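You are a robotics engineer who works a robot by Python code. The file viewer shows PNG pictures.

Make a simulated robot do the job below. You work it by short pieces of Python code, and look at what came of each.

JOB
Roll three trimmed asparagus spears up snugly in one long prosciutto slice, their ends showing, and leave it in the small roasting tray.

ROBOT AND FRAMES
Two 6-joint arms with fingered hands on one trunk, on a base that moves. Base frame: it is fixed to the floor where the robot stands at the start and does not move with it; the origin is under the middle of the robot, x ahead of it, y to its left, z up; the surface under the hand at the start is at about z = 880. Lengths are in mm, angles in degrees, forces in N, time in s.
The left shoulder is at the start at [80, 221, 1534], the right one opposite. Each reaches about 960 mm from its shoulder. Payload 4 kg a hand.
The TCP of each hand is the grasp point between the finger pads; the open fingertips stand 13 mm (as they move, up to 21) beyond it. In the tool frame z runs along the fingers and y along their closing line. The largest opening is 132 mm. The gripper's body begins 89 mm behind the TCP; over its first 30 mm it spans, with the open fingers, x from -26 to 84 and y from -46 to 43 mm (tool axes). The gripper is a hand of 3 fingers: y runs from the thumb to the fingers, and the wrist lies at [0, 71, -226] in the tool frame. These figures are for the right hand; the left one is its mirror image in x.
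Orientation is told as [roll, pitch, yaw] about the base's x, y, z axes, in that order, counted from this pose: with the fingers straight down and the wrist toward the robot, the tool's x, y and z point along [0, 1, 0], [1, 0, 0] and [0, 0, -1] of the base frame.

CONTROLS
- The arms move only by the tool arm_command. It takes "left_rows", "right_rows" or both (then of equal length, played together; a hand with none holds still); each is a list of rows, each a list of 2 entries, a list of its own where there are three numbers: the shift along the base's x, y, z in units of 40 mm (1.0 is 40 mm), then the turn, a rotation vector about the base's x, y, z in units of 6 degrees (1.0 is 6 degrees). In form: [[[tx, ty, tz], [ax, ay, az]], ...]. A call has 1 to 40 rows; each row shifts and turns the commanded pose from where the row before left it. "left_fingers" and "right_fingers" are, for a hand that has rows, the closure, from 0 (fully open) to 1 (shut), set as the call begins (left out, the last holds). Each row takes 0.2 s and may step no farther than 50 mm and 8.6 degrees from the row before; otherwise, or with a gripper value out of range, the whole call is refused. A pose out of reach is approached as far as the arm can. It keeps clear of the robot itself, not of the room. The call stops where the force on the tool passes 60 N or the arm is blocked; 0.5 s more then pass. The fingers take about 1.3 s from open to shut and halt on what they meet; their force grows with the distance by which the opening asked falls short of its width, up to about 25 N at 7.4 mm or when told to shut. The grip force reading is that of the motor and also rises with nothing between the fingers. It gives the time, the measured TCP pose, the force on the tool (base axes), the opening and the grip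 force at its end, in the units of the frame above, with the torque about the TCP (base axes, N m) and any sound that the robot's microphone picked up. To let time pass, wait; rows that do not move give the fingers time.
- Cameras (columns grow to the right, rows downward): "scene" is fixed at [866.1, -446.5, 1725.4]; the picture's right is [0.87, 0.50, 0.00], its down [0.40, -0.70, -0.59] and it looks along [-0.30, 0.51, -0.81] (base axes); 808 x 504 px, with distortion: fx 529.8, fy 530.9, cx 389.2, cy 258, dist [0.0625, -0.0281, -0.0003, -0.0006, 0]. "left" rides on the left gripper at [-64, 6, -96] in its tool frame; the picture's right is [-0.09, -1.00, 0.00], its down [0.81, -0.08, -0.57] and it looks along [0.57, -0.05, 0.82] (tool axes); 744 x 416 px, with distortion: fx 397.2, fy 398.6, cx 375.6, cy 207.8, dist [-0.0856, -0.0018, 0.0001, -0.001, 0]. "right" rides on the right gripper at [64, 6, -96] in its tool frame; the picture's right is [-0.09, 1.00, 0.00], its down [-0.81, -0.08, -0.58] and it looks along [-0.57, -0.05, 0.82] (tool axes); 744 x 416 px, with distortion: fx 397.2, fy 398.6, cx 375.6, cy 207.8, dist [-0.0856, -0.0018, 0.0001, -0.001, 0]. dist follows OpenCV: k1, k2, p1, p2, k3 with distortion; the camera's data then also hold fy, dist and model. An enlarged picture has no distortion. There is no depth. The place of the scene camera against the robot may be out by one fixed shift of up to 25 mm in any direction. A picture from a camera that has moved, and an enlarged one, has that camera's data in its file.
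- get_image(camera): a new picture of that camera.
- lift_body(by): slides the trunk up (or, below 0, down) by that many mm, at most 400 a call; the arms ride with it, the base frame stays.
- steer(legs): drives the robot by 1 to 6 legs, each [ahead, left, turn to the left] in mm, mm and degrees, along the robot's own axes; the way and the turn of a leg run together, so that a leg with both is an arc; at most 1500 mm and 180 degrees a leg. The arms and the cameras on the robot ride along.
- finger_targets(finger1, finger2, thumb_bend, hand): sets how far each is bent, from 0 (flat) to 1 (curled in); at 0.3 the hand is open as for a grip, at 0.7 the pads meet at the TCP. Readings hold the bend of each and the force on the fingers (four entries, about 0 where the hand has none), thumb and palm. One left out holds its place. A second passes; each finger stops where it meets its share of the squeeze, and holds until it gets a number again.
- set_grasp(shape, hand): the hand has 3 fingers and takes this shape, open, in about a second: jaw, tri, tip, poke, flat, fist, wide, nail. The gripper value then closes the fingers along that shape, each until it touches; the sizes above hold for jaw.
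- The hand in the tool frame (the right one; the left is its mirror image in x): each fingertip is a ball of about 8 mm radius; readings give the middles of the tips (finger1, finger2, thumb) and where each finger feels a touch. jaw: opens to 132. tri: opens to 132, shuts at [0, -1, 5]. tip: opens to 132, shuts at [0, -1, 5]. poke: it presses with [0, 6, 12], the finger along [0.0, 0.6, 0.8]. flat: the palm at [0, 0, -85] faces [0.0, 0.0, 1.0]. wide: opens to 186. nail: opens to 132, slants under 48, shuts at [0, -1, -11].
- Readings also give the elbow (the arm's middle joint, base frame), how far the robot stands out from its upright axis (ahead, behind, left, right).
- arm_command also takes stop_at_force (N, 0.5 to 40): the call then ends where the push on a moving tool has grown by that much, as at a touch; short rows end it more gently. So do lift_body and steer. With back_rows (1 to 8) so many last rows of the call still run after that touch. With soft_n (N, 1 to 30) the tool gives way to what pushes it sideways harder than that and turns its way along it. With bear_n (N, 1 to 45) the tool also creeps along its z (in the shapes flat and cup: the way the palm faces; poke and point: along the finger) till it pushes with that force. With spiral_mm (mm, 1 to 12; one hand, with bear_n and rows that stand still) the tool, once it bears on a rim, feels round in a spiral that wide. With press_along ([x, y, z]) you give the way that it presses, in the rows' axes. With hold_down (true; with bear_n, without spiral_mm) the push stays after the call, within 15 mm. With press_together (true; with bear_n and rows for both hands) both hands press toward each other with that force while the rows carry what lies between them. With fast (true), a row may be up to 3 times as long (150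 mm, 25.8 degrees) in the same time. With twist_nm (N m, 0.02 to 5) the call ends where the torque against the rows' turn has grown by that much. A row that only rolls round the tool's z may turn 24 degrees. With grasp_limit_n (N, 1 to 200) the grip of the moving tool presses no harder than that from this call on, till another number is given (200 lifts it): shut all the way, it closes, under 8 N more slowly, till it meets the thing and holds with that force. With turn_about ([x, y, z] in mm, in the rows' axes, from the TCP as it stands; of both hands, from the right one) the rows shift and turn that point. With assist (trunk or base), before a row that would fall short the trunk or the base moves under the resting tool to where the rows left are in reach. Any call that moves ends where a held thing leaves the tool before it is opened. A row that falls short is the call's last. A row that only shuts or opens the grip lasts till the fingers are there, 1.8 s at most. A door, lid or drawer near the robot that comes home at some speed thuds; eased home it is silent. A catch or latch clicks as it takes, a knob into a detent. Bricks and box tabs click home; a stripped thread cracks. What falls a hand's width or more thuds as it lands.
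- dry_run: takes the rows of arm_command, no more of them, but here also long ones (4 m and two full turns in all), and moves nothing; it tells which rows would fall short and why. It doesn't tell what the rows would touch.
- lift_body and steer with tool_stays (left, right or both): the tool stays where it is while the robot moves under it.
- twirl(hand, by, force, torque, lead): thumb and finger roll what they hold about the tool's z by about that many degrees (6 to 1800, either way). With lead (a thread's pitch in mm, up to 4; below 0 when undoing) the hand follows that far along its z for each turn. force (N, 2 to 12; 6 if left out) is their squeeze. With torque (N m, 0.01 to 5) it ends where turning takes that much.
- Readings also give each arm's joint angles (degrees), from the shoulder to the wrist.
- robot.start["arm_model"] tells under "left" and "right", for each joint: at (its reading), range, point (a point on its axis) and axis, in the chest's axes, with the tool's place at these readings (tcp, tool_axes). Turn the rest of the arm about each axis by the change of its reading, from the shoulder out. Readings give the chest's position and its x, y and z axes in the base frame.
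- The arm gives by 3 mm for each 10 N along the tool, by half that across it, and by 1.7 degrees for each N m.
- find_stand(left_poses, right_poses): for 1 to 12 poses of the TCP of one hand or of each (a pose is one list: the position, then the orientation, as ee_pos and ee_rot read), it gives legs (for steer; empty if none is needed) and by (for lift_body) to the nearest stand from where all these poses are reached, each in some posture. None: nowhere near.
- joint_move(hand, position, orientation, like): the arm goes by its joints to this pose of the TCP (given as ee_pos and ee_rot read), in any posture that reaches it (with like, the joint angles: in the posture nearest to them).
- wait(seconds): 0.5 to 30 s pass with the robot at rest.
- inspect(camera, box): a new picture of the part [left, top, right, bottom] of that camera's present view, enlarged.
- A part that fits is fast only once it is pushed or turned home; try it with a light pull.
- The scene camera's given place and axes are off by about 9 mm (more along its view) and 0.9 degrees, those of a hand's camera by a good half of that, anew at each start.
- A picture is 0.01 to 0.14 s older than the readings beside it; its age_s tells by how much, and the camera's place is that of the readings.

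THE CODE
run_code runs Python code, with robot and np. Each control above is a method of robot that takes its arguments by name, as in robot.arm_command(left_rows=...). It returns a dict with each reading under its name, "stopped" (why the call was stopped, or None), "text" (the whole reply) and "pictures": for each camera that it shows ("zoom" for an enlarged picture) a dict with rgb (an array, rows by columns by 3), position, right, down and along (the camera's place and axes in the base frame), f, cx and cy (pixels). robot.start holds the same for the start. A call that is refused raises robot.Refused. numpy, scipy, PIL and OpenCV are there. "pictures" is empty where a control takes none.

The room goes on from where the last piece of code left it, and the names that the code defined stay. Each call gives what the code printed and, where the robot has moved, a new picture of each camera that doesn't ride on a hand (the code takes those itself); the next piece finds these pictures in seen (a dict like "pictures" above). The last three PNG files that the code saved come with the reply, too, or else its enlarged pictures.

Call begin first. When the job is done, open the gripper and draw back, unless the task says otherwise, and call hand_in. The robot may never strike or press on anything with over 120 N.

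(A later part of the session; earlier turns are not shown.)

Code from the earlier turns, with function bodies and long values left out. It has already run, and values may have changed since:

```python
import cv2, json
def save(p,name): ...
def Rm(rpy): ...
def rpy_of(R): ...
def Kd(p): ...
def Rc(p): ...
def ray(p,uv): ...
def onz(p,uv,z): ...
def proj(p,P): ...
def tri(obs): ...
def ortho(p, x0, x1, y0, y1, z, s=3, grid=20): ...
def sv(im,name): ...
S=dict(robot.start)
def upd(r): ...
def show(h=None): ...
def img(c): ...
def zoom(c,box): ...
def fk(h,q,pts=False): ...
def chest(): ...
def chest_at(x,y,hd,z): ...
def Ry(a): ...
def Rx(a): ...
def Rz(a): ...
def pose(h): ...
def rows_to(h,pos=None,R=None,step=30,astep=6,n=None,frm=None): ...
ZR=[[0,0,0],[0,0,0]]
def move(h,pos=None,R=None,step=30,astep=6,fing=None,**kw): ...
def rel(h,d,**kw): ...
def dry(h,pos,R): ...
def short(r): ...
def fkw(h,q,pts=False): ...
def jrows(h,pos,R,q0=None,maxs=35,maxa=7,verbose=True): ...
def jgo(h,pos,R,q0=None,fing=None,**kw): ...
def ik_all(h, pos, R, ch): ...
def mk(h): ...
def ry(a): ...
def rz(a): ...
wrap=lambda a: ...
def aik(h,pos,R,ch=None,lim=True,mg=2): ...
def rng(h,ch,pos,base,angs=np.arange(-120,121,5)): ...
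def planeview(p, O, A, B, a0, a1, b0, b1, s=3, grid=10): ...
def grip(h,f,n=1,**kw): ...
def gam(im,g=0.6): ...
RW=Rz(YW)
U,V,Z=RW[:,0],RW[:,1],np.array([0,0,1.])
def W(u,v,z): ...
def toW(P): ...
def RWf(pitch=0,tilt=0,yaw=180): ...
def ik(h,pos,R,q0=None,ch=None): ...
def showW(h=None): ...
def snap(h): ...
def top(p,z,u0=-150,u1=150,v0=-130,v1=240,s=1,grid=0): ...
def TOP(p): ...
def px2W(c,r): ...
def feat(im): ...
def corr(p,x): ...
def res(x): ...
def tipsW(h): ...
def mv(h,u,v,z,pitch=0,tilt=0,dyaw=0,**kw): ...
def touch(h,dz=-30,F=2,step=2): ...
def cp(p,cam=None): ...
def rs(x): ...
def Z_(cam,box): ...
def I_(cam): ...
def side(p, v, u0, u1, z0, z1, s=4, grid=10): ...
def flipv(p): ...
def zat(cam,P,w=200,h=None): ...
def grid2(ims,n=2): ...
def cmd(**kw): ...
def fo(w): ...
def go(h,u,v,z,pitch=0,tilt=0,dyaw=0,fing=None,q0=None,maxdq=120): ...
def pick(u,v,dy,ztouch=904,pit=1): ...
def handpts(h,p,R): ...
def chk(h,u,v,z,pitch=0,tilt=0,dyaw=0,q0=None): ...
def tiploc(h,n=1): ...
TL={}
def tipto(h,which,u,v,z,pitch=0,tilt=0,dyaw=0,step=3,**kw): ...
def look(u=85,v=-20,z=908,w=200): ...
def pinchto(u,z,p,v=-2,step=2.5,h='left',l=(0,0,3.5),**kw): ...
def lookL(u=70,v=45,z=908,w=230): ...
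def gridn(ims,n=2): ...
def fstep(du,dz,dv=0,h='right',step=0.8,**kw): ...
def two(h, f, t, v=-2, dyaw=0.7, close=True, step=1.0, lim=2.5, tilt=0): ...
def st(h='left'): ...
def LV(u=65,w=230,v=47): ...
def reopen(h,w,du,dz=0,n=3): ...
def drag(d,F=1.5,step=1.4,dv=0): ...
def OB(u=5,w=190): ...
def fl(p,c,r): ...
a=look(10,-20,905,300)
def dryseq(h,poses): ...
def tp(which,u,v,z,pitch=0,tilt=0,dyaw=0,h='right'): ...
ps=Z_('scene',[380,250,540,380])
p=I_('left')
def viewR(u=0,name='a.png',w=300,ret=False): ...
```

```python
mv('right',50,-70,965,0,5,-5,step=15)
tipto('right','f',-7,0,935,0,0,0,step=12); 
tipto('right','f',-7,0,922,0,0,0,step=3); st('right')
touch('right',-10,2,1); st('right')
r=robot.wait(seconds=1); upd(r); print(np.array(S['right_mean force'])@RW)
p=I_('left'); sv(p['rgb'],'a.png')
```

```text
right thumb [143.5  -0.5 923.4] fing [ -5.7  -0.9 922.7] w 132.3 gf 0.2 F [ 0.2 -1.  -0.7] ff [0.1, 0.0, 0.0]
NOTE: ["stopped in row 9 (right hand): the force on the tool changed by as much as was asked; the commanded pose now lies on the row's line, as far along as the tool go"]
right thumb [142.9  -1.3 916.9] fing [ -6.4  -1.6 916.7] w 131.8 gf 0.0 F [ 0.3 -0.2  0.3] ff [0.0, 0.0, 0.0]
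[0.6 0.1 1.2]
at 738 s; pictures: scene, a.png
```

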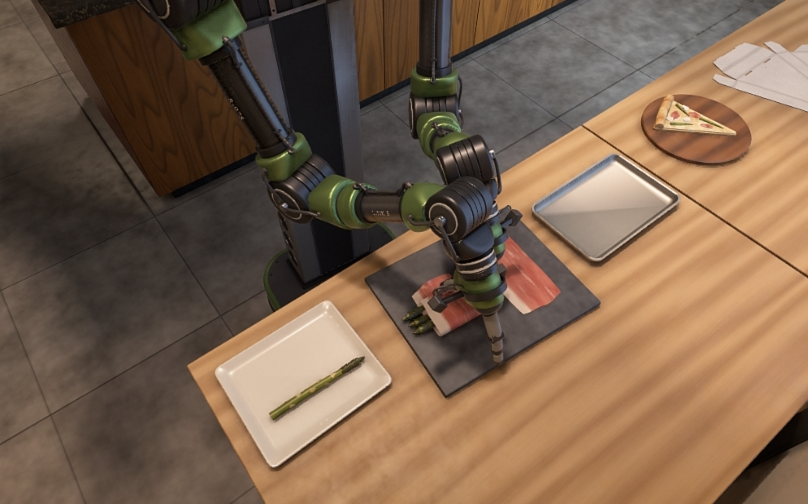

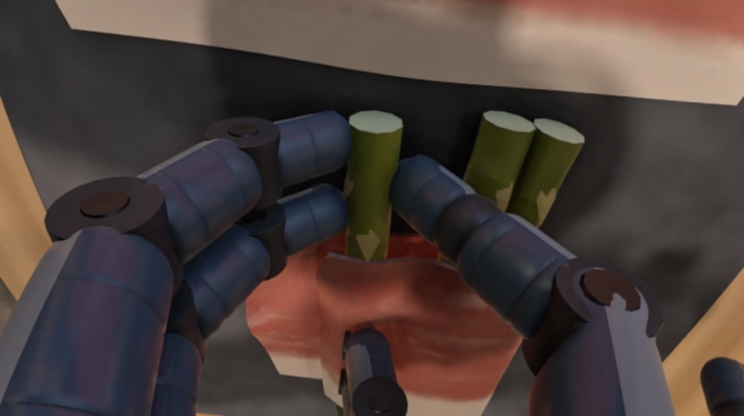

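```python
def fpos(h='right'):
    t=tipsW(h); f=(t[0]+t[1])/2; return np.array([f[0],f[2]])
def arc(c,r,th0,th1,n,h='right',**kw):
    cur=fpos(h); rows=[]
    for th in np.linspace(th0,th1,n+1)[1:]:
        q=np.array([c[0]-r*np.sin(np.radians(th)),c[1]+r*np.cos(np.radians(th))]); d=q-cur; cur=q
        rows.append([list((U*d[0]+Z*d[1])/40),[0,0,0]])
    r_=cmd(**{h+'_rows':rows+[ZR]*3},**kw); print('f',fpos(h),'F',np.array(S[h+'_mean force'])@RW,'ff',S[h+'_finger forces'][:2]); return r_
ims=[]
arc((-10.5,901.3),15.0,-15,20,8); ims.append(zat('left',W(-10,10,905),330)['rgb'])
arc((-10.5,901.3),15.0,20,55,8); ims.append(zat('left',W(-10,10,905),330)['rgb']); st('left')
sv(ims[0],'a.png');sv(ims[1],'c.png')
ps=Z_('scene',[380,250,540,380]); sv(ps['rgb'],'b.png')
```

```text
f [-15.6 917.3] F [-0.  -0.   0.7] ff [0.0, 0.0]
f [-22.8 909.2] F [-0.8 -0.5  1.8] ff [0.0, 0.1]
left thumb [  3.3  67.7 903.4] fing [-23.6  67.2 902.5] w 8.6 gf 7.1 F [ 0.4 -0.3  0.6] ff [4.0, 2.9, 7.6]
at 742 s; pictures: scene, a.png, c.png, b.png
```

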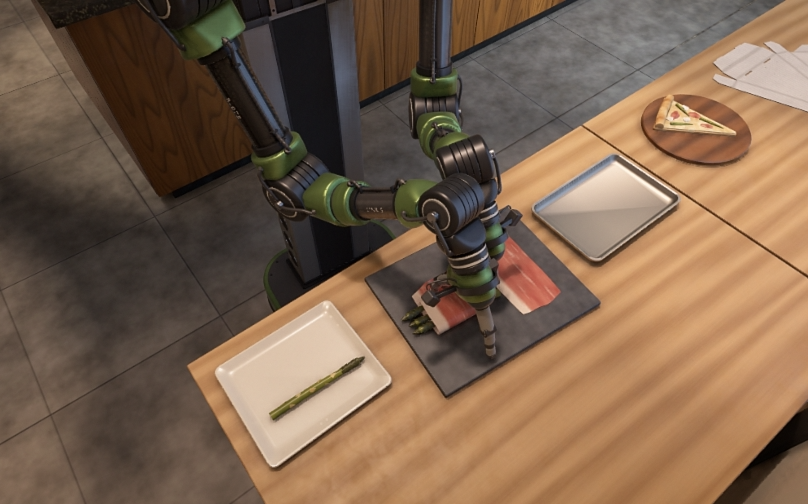

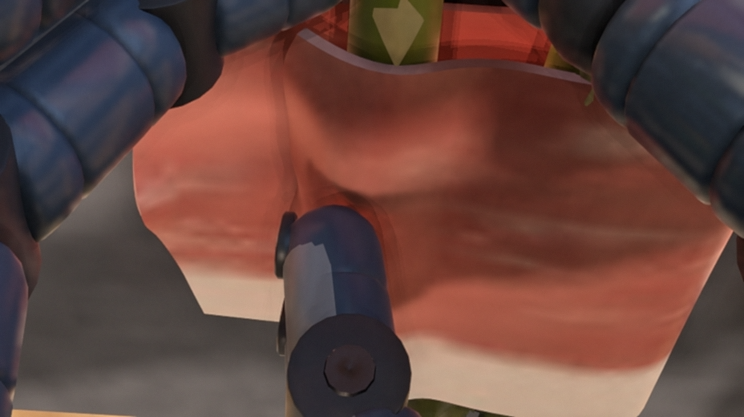

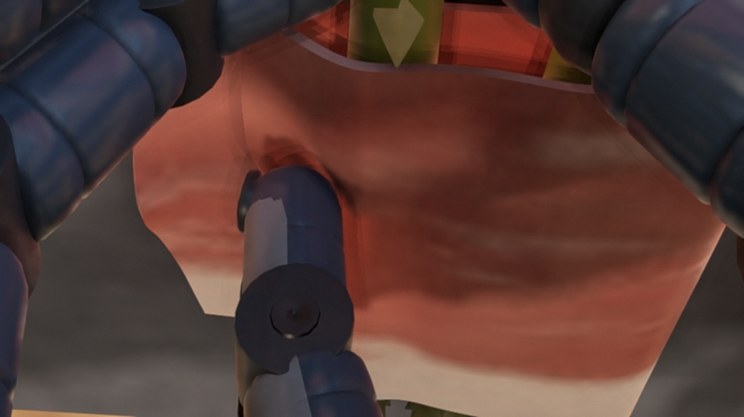

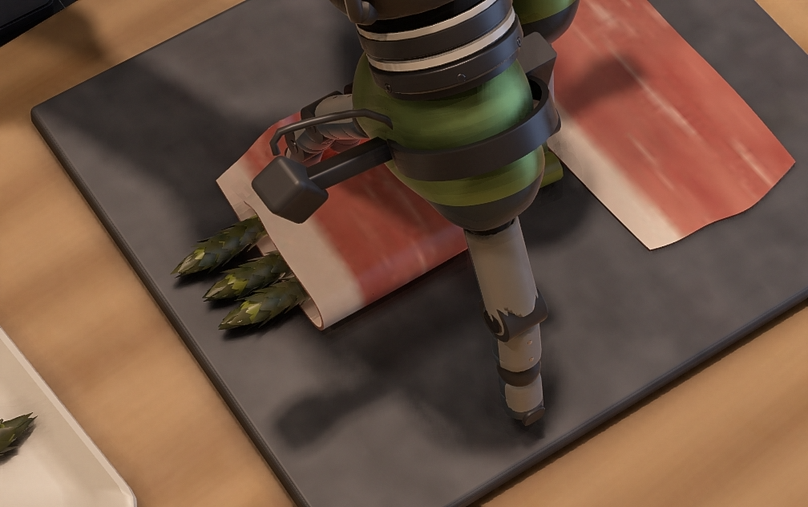

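```python
def pivot(h,dpitch,d=(0,0),which='f',n=None,**kw):
    p,R=pose(h);L=tiploc(h);l=L[2] if which=='t' else (L[0]+L[1])/2
    n=n or int(np.ceil(max(abs(dpitch)/3,np.linalg.norm(d)/1.0)))
    rv=V*dpitch
    return cmd(**{h+'_rows':[[list((U*d[0]+Z*d[1])/n/40),list(rv/n/6)]]*n},turn_about=list(R@l),**kw)
print(dryseq('right',[tp('f',-25,-1,911,-20),tp('f',-25,-1,911,-42),tp('f',-18,-1,904,-42)]))
fstep(-2,1.2)
pivot('right',-20); showW('right'); print(fpos())
p=zat('left',W(-10,10,905),330); sv(p['rgb'],'a.png')
```

```text
3 6 7 right hand would fall short: row 1, 2, 3, 4, 5, 6, 7 (row 1: the arm would meet the other arm; short by 5.0 mm and 4.0 degrees; another posture of the arm reaches the last pose; with assist the robot looks for a place from which the rows are in reach)
right fingertips at the last pose, as now bent (base frame): [[681.0, 16.0, 905.0], [692.0, 37.0, 905.0], [784.0, -25.0, 1005.0]]
fing [-24.4  -1.  907.8] F [-0.  -0.1  1.2] ff [0.0, 0.0]
NOTE: ['right hand out of reach, approached as far as the arm can: row 3 (row 3: the arm would meet the other arm; short by 3.0 mm and 3.0 degrees)']
right W [ 48.8  -2.4 920.2] pitch,tilt,dyaw [-3.5  0.1  0. ] F [ 0.3 -0.2  0.4] w 131.0 gf 0.1 ff [0.1, 0.0, 0.0, 0.0, 0.0, 0.0] J [ -25.5   14.8  107.5  -17.5  -81.9 -158.2]
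[-24.6 911. ]
at 744 s; pictures: scene, a.png
```

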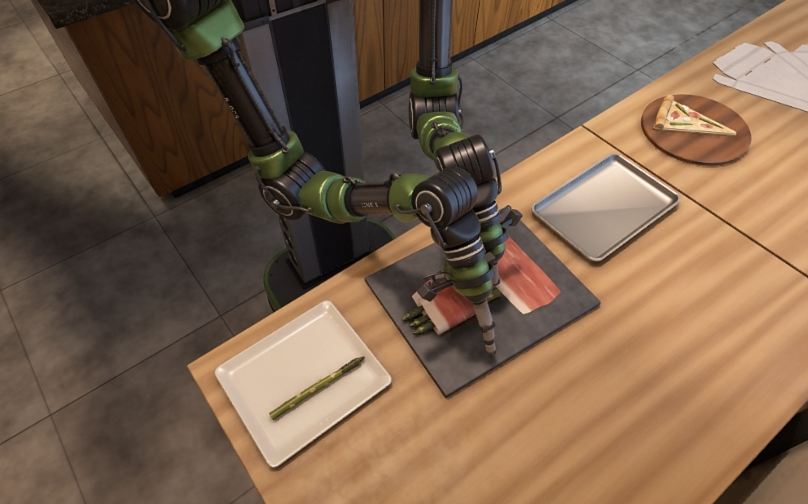

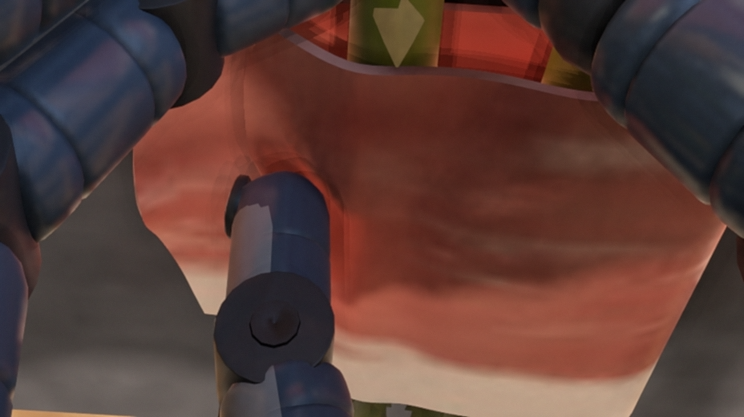

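```python
for pit in (-35,-45,-55):
    print(pit,dryseq('right',[tp('f',-30,-20,950,-3,20),tp('f',-30,-20,950,pit,20),tp('f',-40,-1,915,pit,0),tp('f',-18,-1,904,pit,0)])[:330])
print(toW(np.array(S['left_elbow'])),toW(np.array(S['right_elbow'])))
```

```text
3 7 10 11 -35 every row is in reach
right fingertips at the last pose, as now bent (base frame): [[680.0, 18.0, 905.0], [692.0, 39.0, 905.0], [794.0, -28.0, 990.0]]
3 9 12 13 -45 every row is in reach
right fingertips at the last pose, as now bent (base frame): [[680.0, 18.0, 905.0], [692.0, 39.0, 905.0], [779.0, -21.0, 1010.0]]
3 10 13 14 -55 every row is in reach
right fingertips at the last pose, as now bent (base frame): [[681.0, 18.0, 904.0], [692.0, 39.0, 904.0], [762.0, -11.0, 1027.0]]
[-356.8  208.5  980.8] [-315.2 -135.2  992.5]
at 744 s; pictures: scene
```

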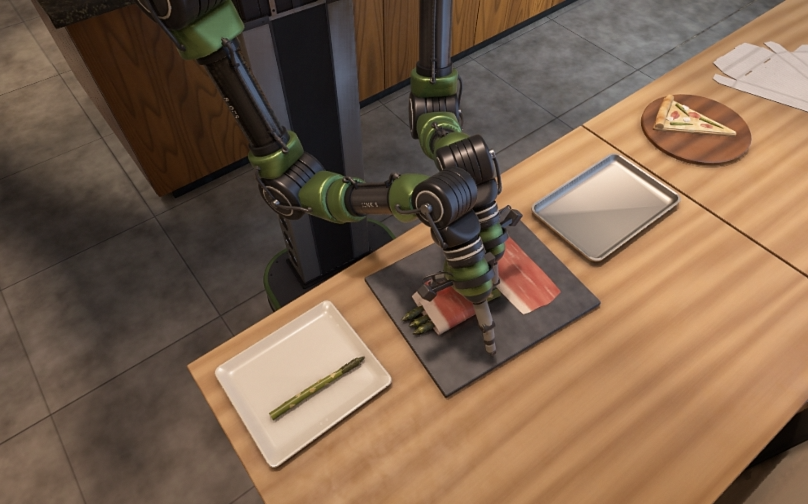

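```python
fstep(1,10,step=2)
viewR(-10)
```

```text
fing [-23.3  -1.5 921.4] F [0.2 0.7 0.3] ff [0.0, 0.0]
at 750 s; pictures: scene, a.png, c.png, b.png
```

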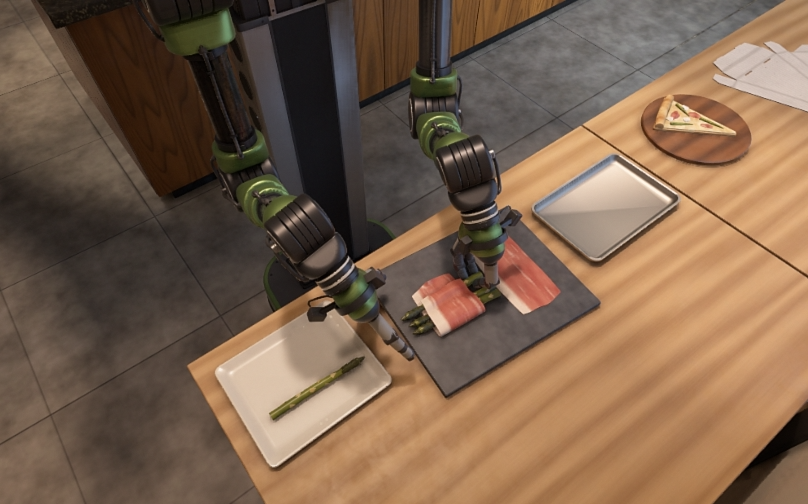

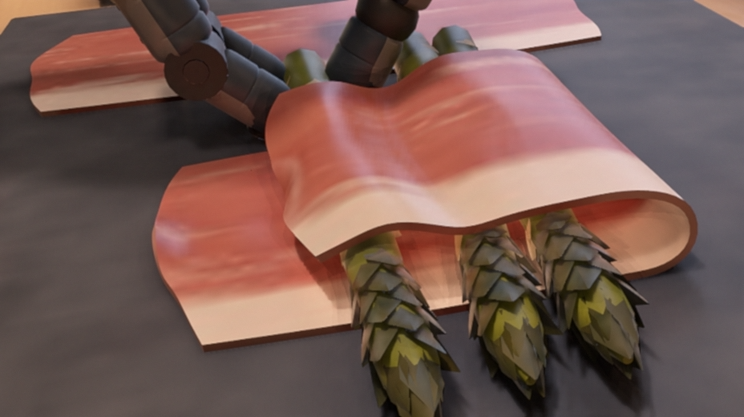

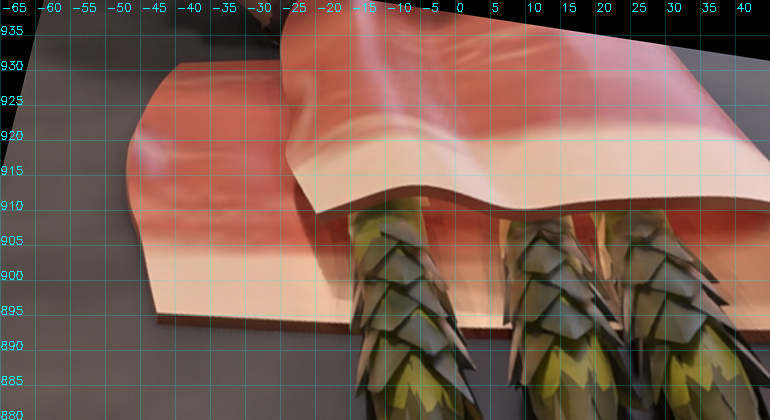

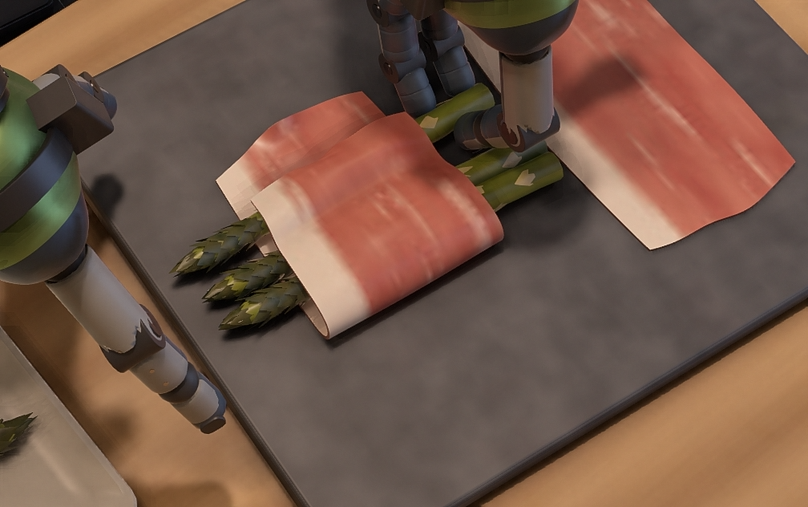

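```python
ims=[]
for u in (-4,2,8):
    mv('left',u,68,908.5,0,-0.5,0,step=1.0)
    ims.append(look(5,-20,905,300))
st('left')
sv(gridn(ims,2),'a.png')
ps=Z_('scene',[380,250,540,380]); sv(ps['rgb'],'b.png')
p=I_('left'); sv(p['rgb'],'c.png')
```

```text
left thumb [ 22.8  67.6 904.2] fing [ -4.1  67.2 903.4] w 8.6 gf 6.7 F [-1.3 -0.3  0.5] ff [4.0, 3.2, 7.8]
at 756 s; pictures: scene, a.png, b.png, c.png
```

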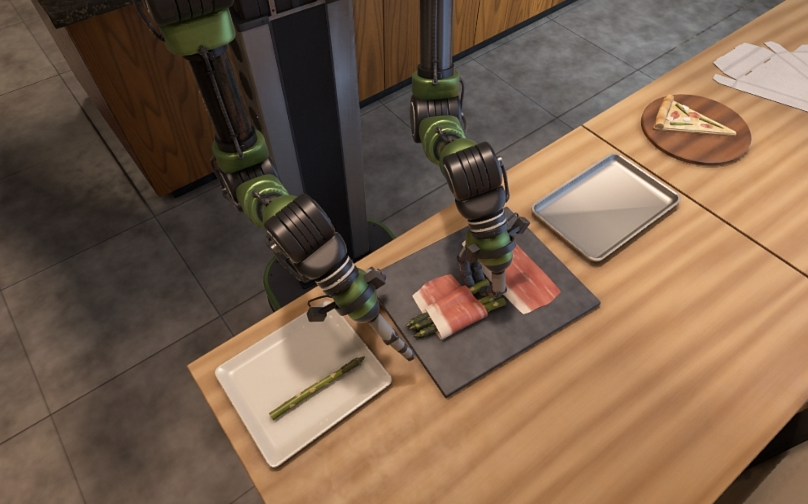

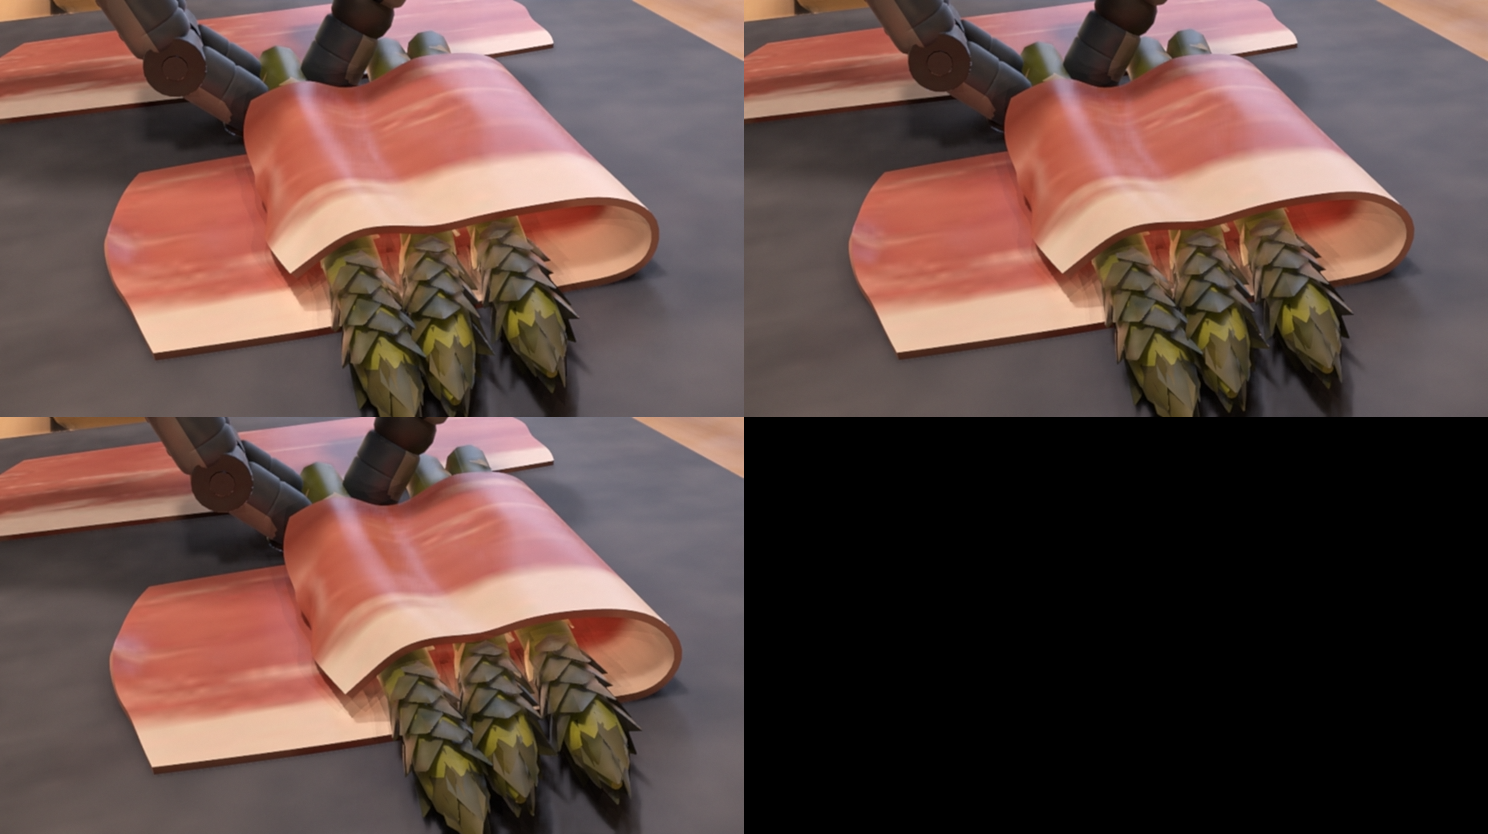

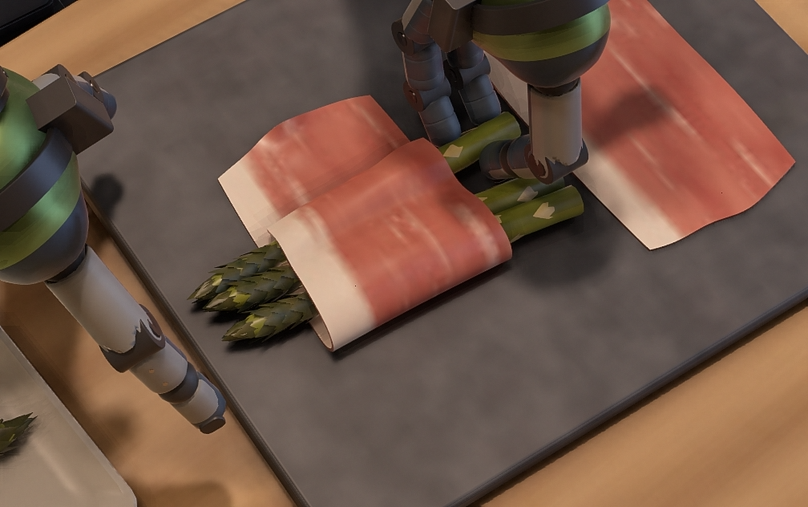

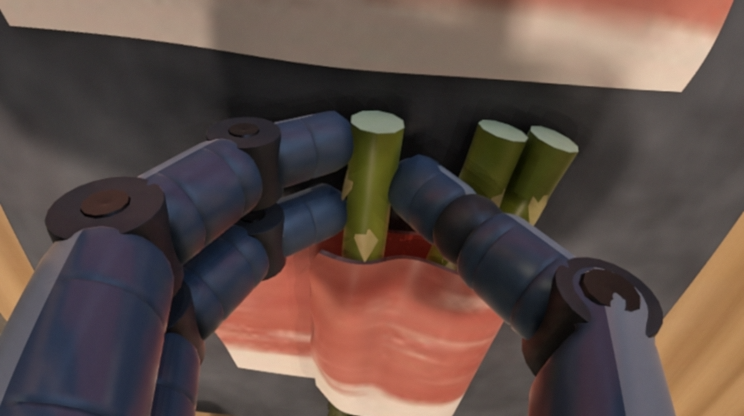

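```python
mv('left',5,68,908.5,0,-0.5,0,step=1.0); st('left')
ps=Z_('scene',[380,250,540,380]); pr=zat('right',W(10,-45,900),300)
sv(ps['rgb'],'a.png'); sv(flipv(pr),'b.png')
p=zat('right',W(0,-46,905),260)
sv(side(p,-45,-45,65,880,940,s=7,grid=5),'c.png')
```

```text
left thumb [ 21.1  69.  904.3] fing [ -5.8  68.5 903.3] w 8.6 gf 7.6 F [0.1 0.9 0.8] ff [4.3, 2.7, 7.0]
at 757 s; pictures: scene, a.png, b.png, c.png
```

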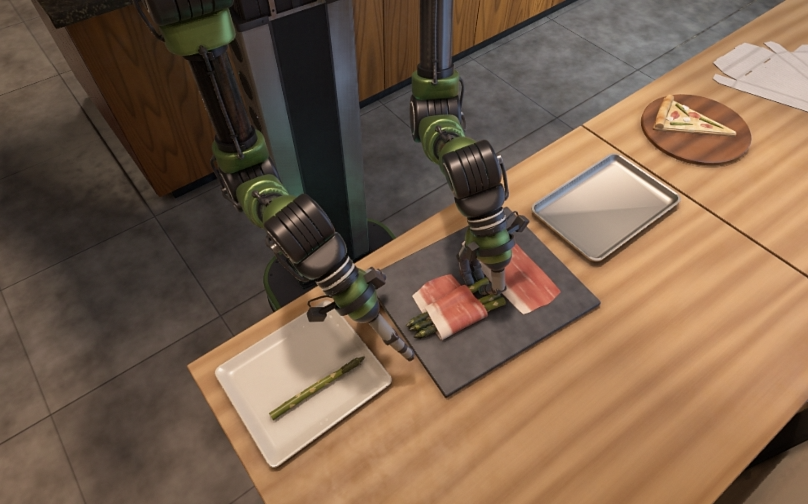

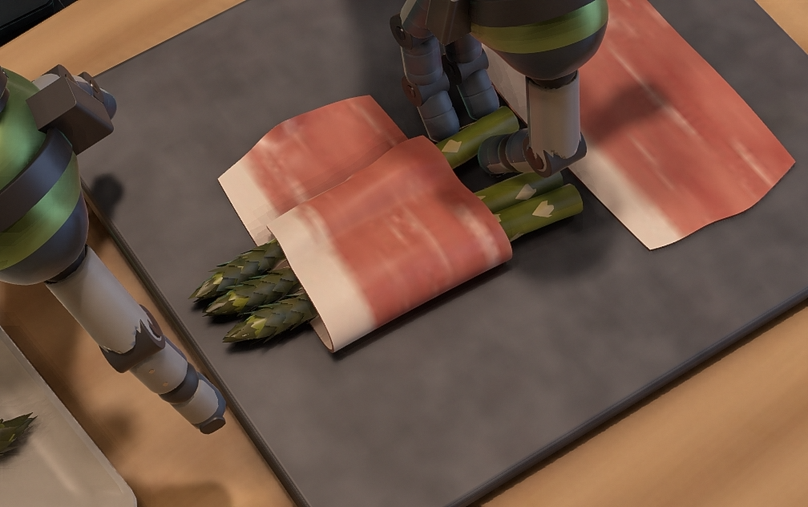

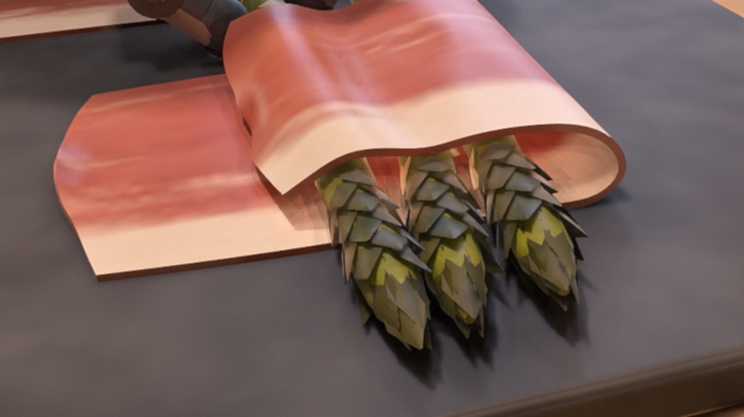

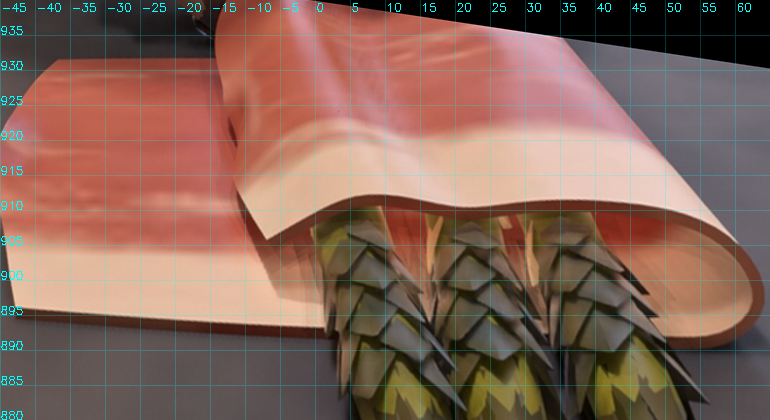

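```python
mv('right',-10,-100,960,-15,25,-8,step=12,fing=fo(64))
grip('right',fo(64),3); TL['right']=tiploc('right'); print(TL['right'])
path=[tp('f',-45,-40,945,-38,18),tp('f',-40,-2,925,-38,0),tp('f',-10,-2,915,-38,0),tp('f',-2,-2,904,-38,0),tp('f',20,-2,904,-38,0)]
print(dryseq('right',path))
for P,R in path[:2]: move('right',P,R,step=12,astep=4)
st('right'); showW('right')
sv(flipv(I_('right')),'a.png'); sv(I_('left')['rgb'],'c.png')
```

```text
[[ 12.   39.6   4.7]
 [-11.6  40.1   4.7]
 [  0.3 -40.4   3.3]]
4 7 8 9 10 every row is in reach
right fingertips at the last pose, as now bent (base frame): [[712.0, -3.0, 905.0], [724.0, 18.0, 905.0], [774.0, -22.0, 955.0]]
right thumb [ 23.   -1.1 976.1] fing [-39.3  -0.9 925.5] w 64.1 gf 0.0 F [ 0.8 -0.2 -0.5] ff [0.0, 0.0, 0.1]
right W [-10.8  -0.8 953.8] pitch,tilt,dyaw [-38.1   0.2  -0.1] F [ 0.8 -0.2 -0.5] w 64.1 gf 0.0 ff [0.0, 0.0, 0.1, 0.0, 0.1, 0.0] J [ -39.9   -9.4  126.1  -50.4  -54.6 -135.1]
at 763 s; pictures: scene, a.png, c.png
```

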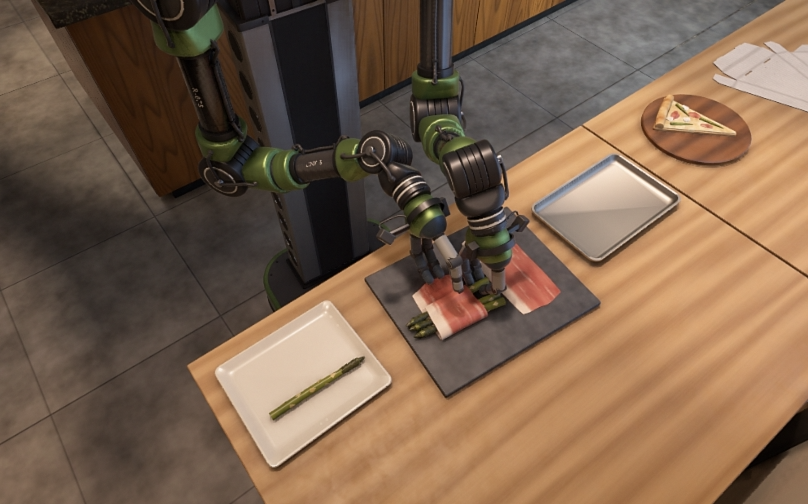

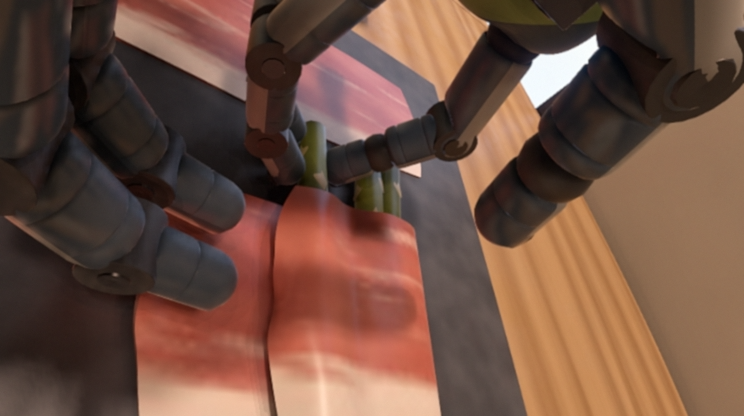

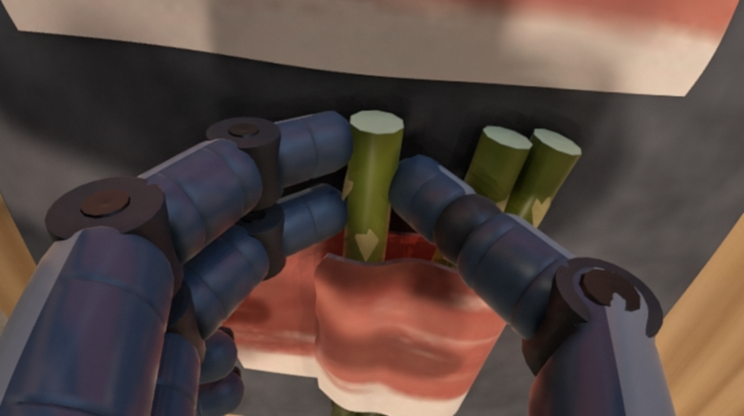

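```python
def both(dl,dr,n,**kw):
    f=lambda d:[[list((U*d[0]+Z*d[1])/n/40),[0,0,0]]]*n
    return cmd(left_rows=f(dl),right_rows=f(dr),**kw)
def lpos():
    t=tipsW('left'); f=((t[0]+t[1])/2+t[2])/2; return np.array([f[0],f[2]])
def snapR(u=0,w=300): return flipv(zat('right',W(u,-5,903),w))
tipto('right','f',-18,-2,906,-38,0,0,step=4); print(fpos())
c=fpos(); fstep(-9.5-c[0],905.5-c[1]); st('left')
ims=[snapR(),zat('left',W(0,10,905),300)['rgb']]
both((0,5),(0.3,-0.5),6); print(fpos(),lpos()); st('left'); st('right')
ims+=[snapR(),zat('left',W(0,10,905),300)['rgb']]
sv(gridn(ims,2),'a.png')
ps=Z_('scene',[380,250,540,380]); sv(ps['rgb'],'b.png')
```

```text
[-18.9 905.5]
fing [ -8.1  -3.  906.1] F [ 1.1 -0.3  0. ] ff [0.0, 0.0]
left thumb [ 21.1  69.5 904.2] fing [ -5.9  69.  903.2] w 8.3 gf 6.9 F [ 0.7  0.6 -0.2] ff [4.2, 2.7, 7.2]
[ -8.9 905. ] [  6.8 907.9]
left thumb [ 20.3  69.1 908.4] fing [ -6.7  68.6 907.4] w 8.3 gf 7.1 F [-0.6 -0.2 -1.2] ff [4.2, 2.8, 7.2]
right thumb [ 53.9  -3.  955.7] fing [ -8.9  -3.1 905. ] w 64.3 gf 0.0 F [-0.2  0.1  0. ] ff [0.0, 0.1, 0.1]
at 770 s; pictures: scene, a.png, b.png
```

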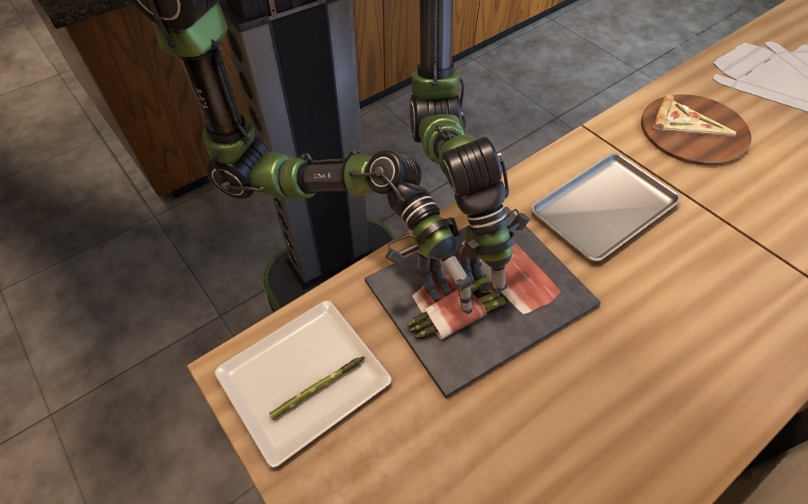

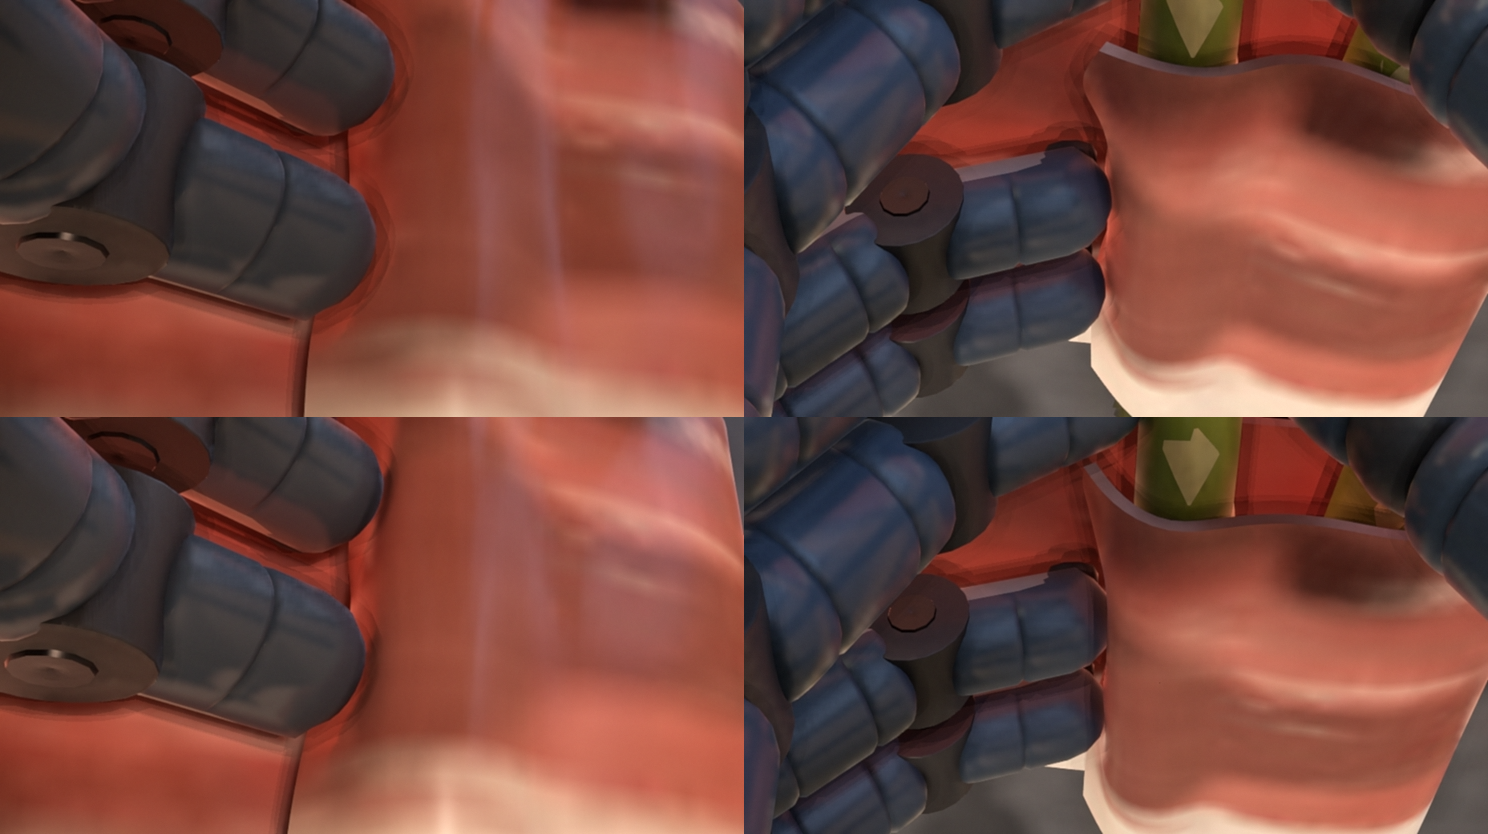

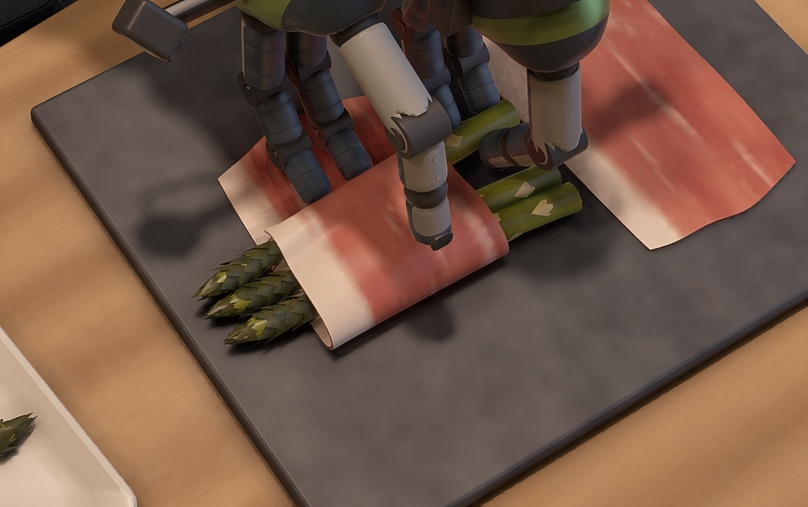

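```python
both((0,4),(2.5,-0.5),6); print(fpos(),lpos())
ims=[snapR(w=500),zat('left',W(0,10,905),300)['rgb']]
both((0,4.5),(4,0),6); print(fpos(),lpos()); st('left'); st('right')
ims+=[snapR(w=500),zat('left',W(0,10,905),300)['rgb']]
sv(gridn(ims,2),'a.png')
ps=Z_('scene',[380,250,540,380]); sv(ps['rgb'],'b.png')
```

```text
[ -5.8 903.4] [  8.9 912. ]
[ -1.5 903.9] [  7.5 918.2]
left thumb [ 21.   68.8 918.7] fing [ -6.   68.3 917.7] w 8.2 gf 7.2 F [ 0.4  0.5 -0.2] ff [4.3, 2.6, 7.4]
right thumb [ 60.8  -2.  954.6] fing [ -1.5  -2.4 903.9] w 64.1 gf 0.0 F [-0.6 -0.4  0.3] ff [0.1, 0.1, 0.0]
at 773 s; pictures: scene, a.png, b.png
```

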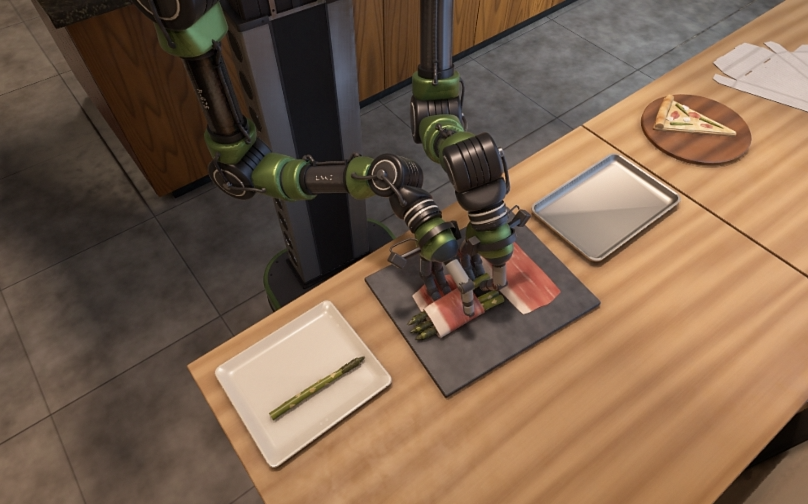

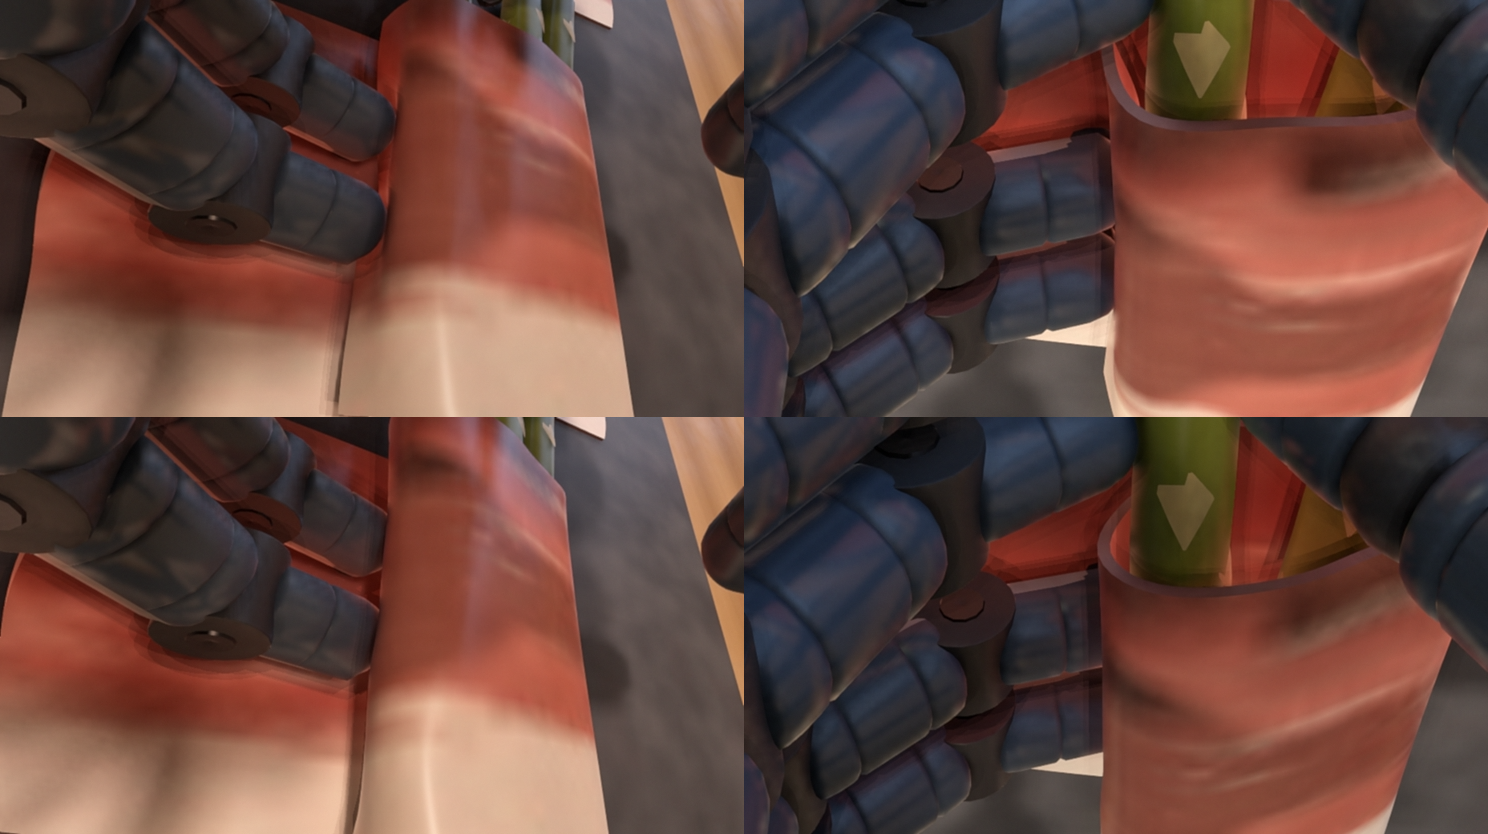

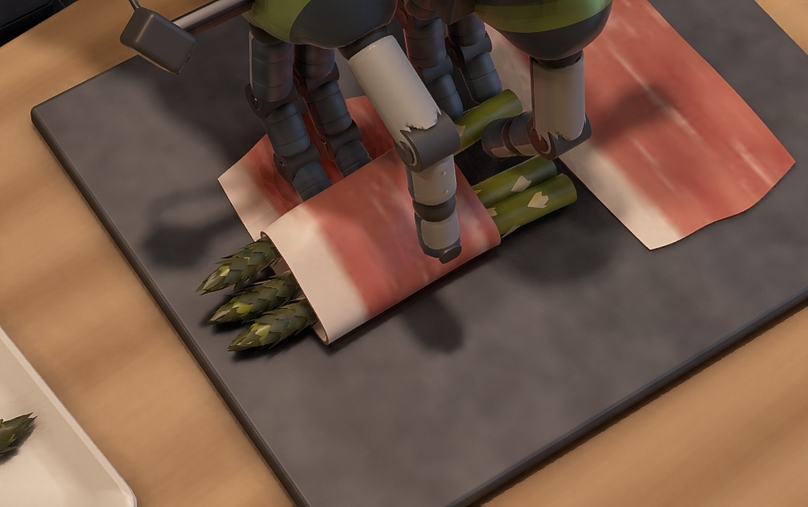

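```python
both((0,2.5),(4.5,0.3),6); print(fpos(),lpos()); st('left'); st('right')
pr=I_('right'); pl=I_('left')
sv(flipv(pr),'a.png'); sv(zat('left',W(8,35,905),260)['rgb'],'c.png')
ps=Z_('scene',[410,290,480,345]); sv(ps['rgb'],'b.png')
```

```text
[  1.3 903.3] [  6.7 919.7]
left thumb [ 19.4  66.7 919.9] fing [ -5.9  67.5 919.5] w 8.6 gf 6.7 F [ 0.   1.  -0.1] ff [4.4, 2.7, 7.4]
right thumb [ 63.6  -3.3 954. ] fing [  1.3  -3.6 903.3] w 64.1 gf 0.2 F [-1.6 -0.2 -0.8] ff [0.0, 0.0, 0.1]
at 776 s; pictures: scene, a.png, c.png, b.png
```

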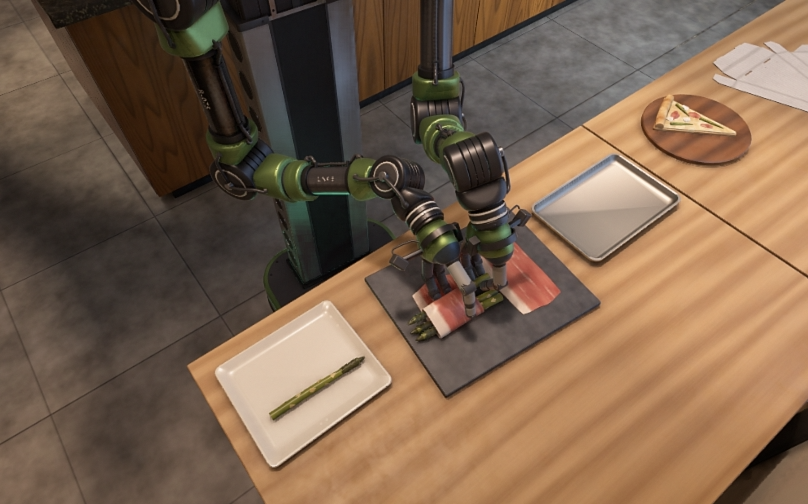

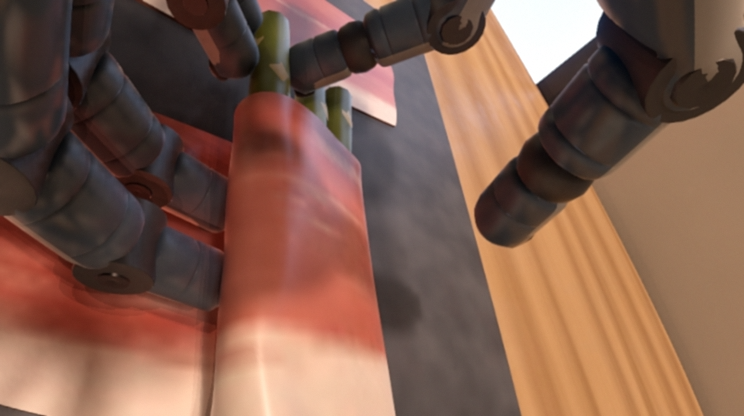

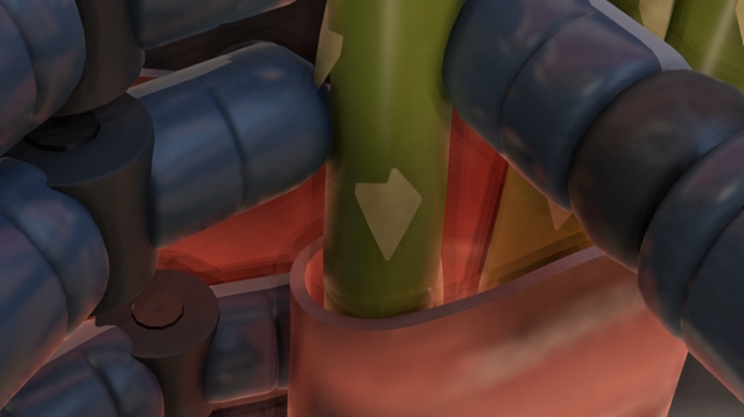

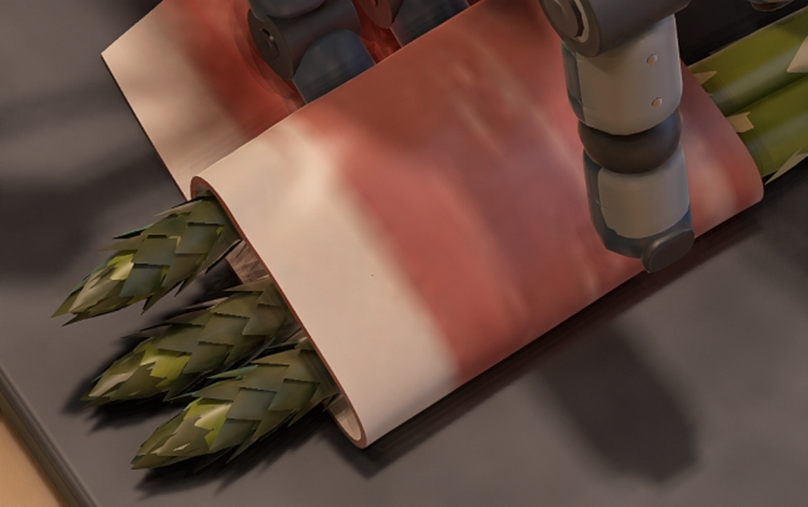

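```python
ims=[]
seq=[((6.3,918.5),(-2.5,904)),((5.8,916),(-6.3,904)),((5.3,913),(-9.0,904)),((4.8,910),(-11,904)),((4.3,907),(-12.2,904)),((4,904.5),(-12.3,904.3))]
lc=lpos();rc=fpos()
for i,(l,r_) in enumerate(seq):
    both(np.array(l)-lc,np.array(r_)-rc,4); lc=np.array(l);rc=np.array(r_)
    print(lpos(),fpos(),np.array(S['left_ft_force'])@RW,np.array(S['right_ft_force'])@RW)
    if i in(1,3,5):
        ims+=[zat('left',W(8,35,905),260)['rgb'],cv2.resize(Z_('scene',[410,290,480,345])['rgb'],(744,416))]
sv(gridn(ims,2),'a.png')
```

```text
[  5.9 918.7] [ -1.4 904.4] [ 0.3  0.5 -0.5] [-0.4 -0.3 -1.2]
[  6.9 916.2] [ -5.  902.8] [0.5 1.3 0.3] [-0.5 -0.1 -0.1]
[  5.9 914. ] [ -8.5 903.5] [1.2 0.2 1.3] [-0.1  0.4  0.4]
[  5.4 911.1] [ -9.3 905.2] [1.1 0.6 0.3] [ 0.3 -1.2 -0.6]
[  5.1 907.2] [-10.3 903. ] [ 0.  -0.4  0.6] [ 0.1 -0.2 -0.9]
[  5.4 905.5] [-11.5 903.4] [ 0.3 -0.6 -0.4] [-0.6  0.1  0.3]
Traceback (most recent call last):
  File "code113", line 9, in <module>
    sv(gridn(ims,2),'a.png')
       ~~~~~^^^^^^^
  File "code68", line 8, in gridn
    return np.vstack([np.hstack(ims[i:i+n]) for i in range(0,len(ims),n)])
                      ~~~~~~~~~^^^^^^^^^^^^
ValueError: all the input array dimensions except for the concatenation axis must match exactly, but along dimension 0, the array at index 0 has size 417 and the array at index 1 has size 416
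at 787 s; pictures: scene, 1059_zoom.png, 1063_zoom.png, 1064_zoom.png
```

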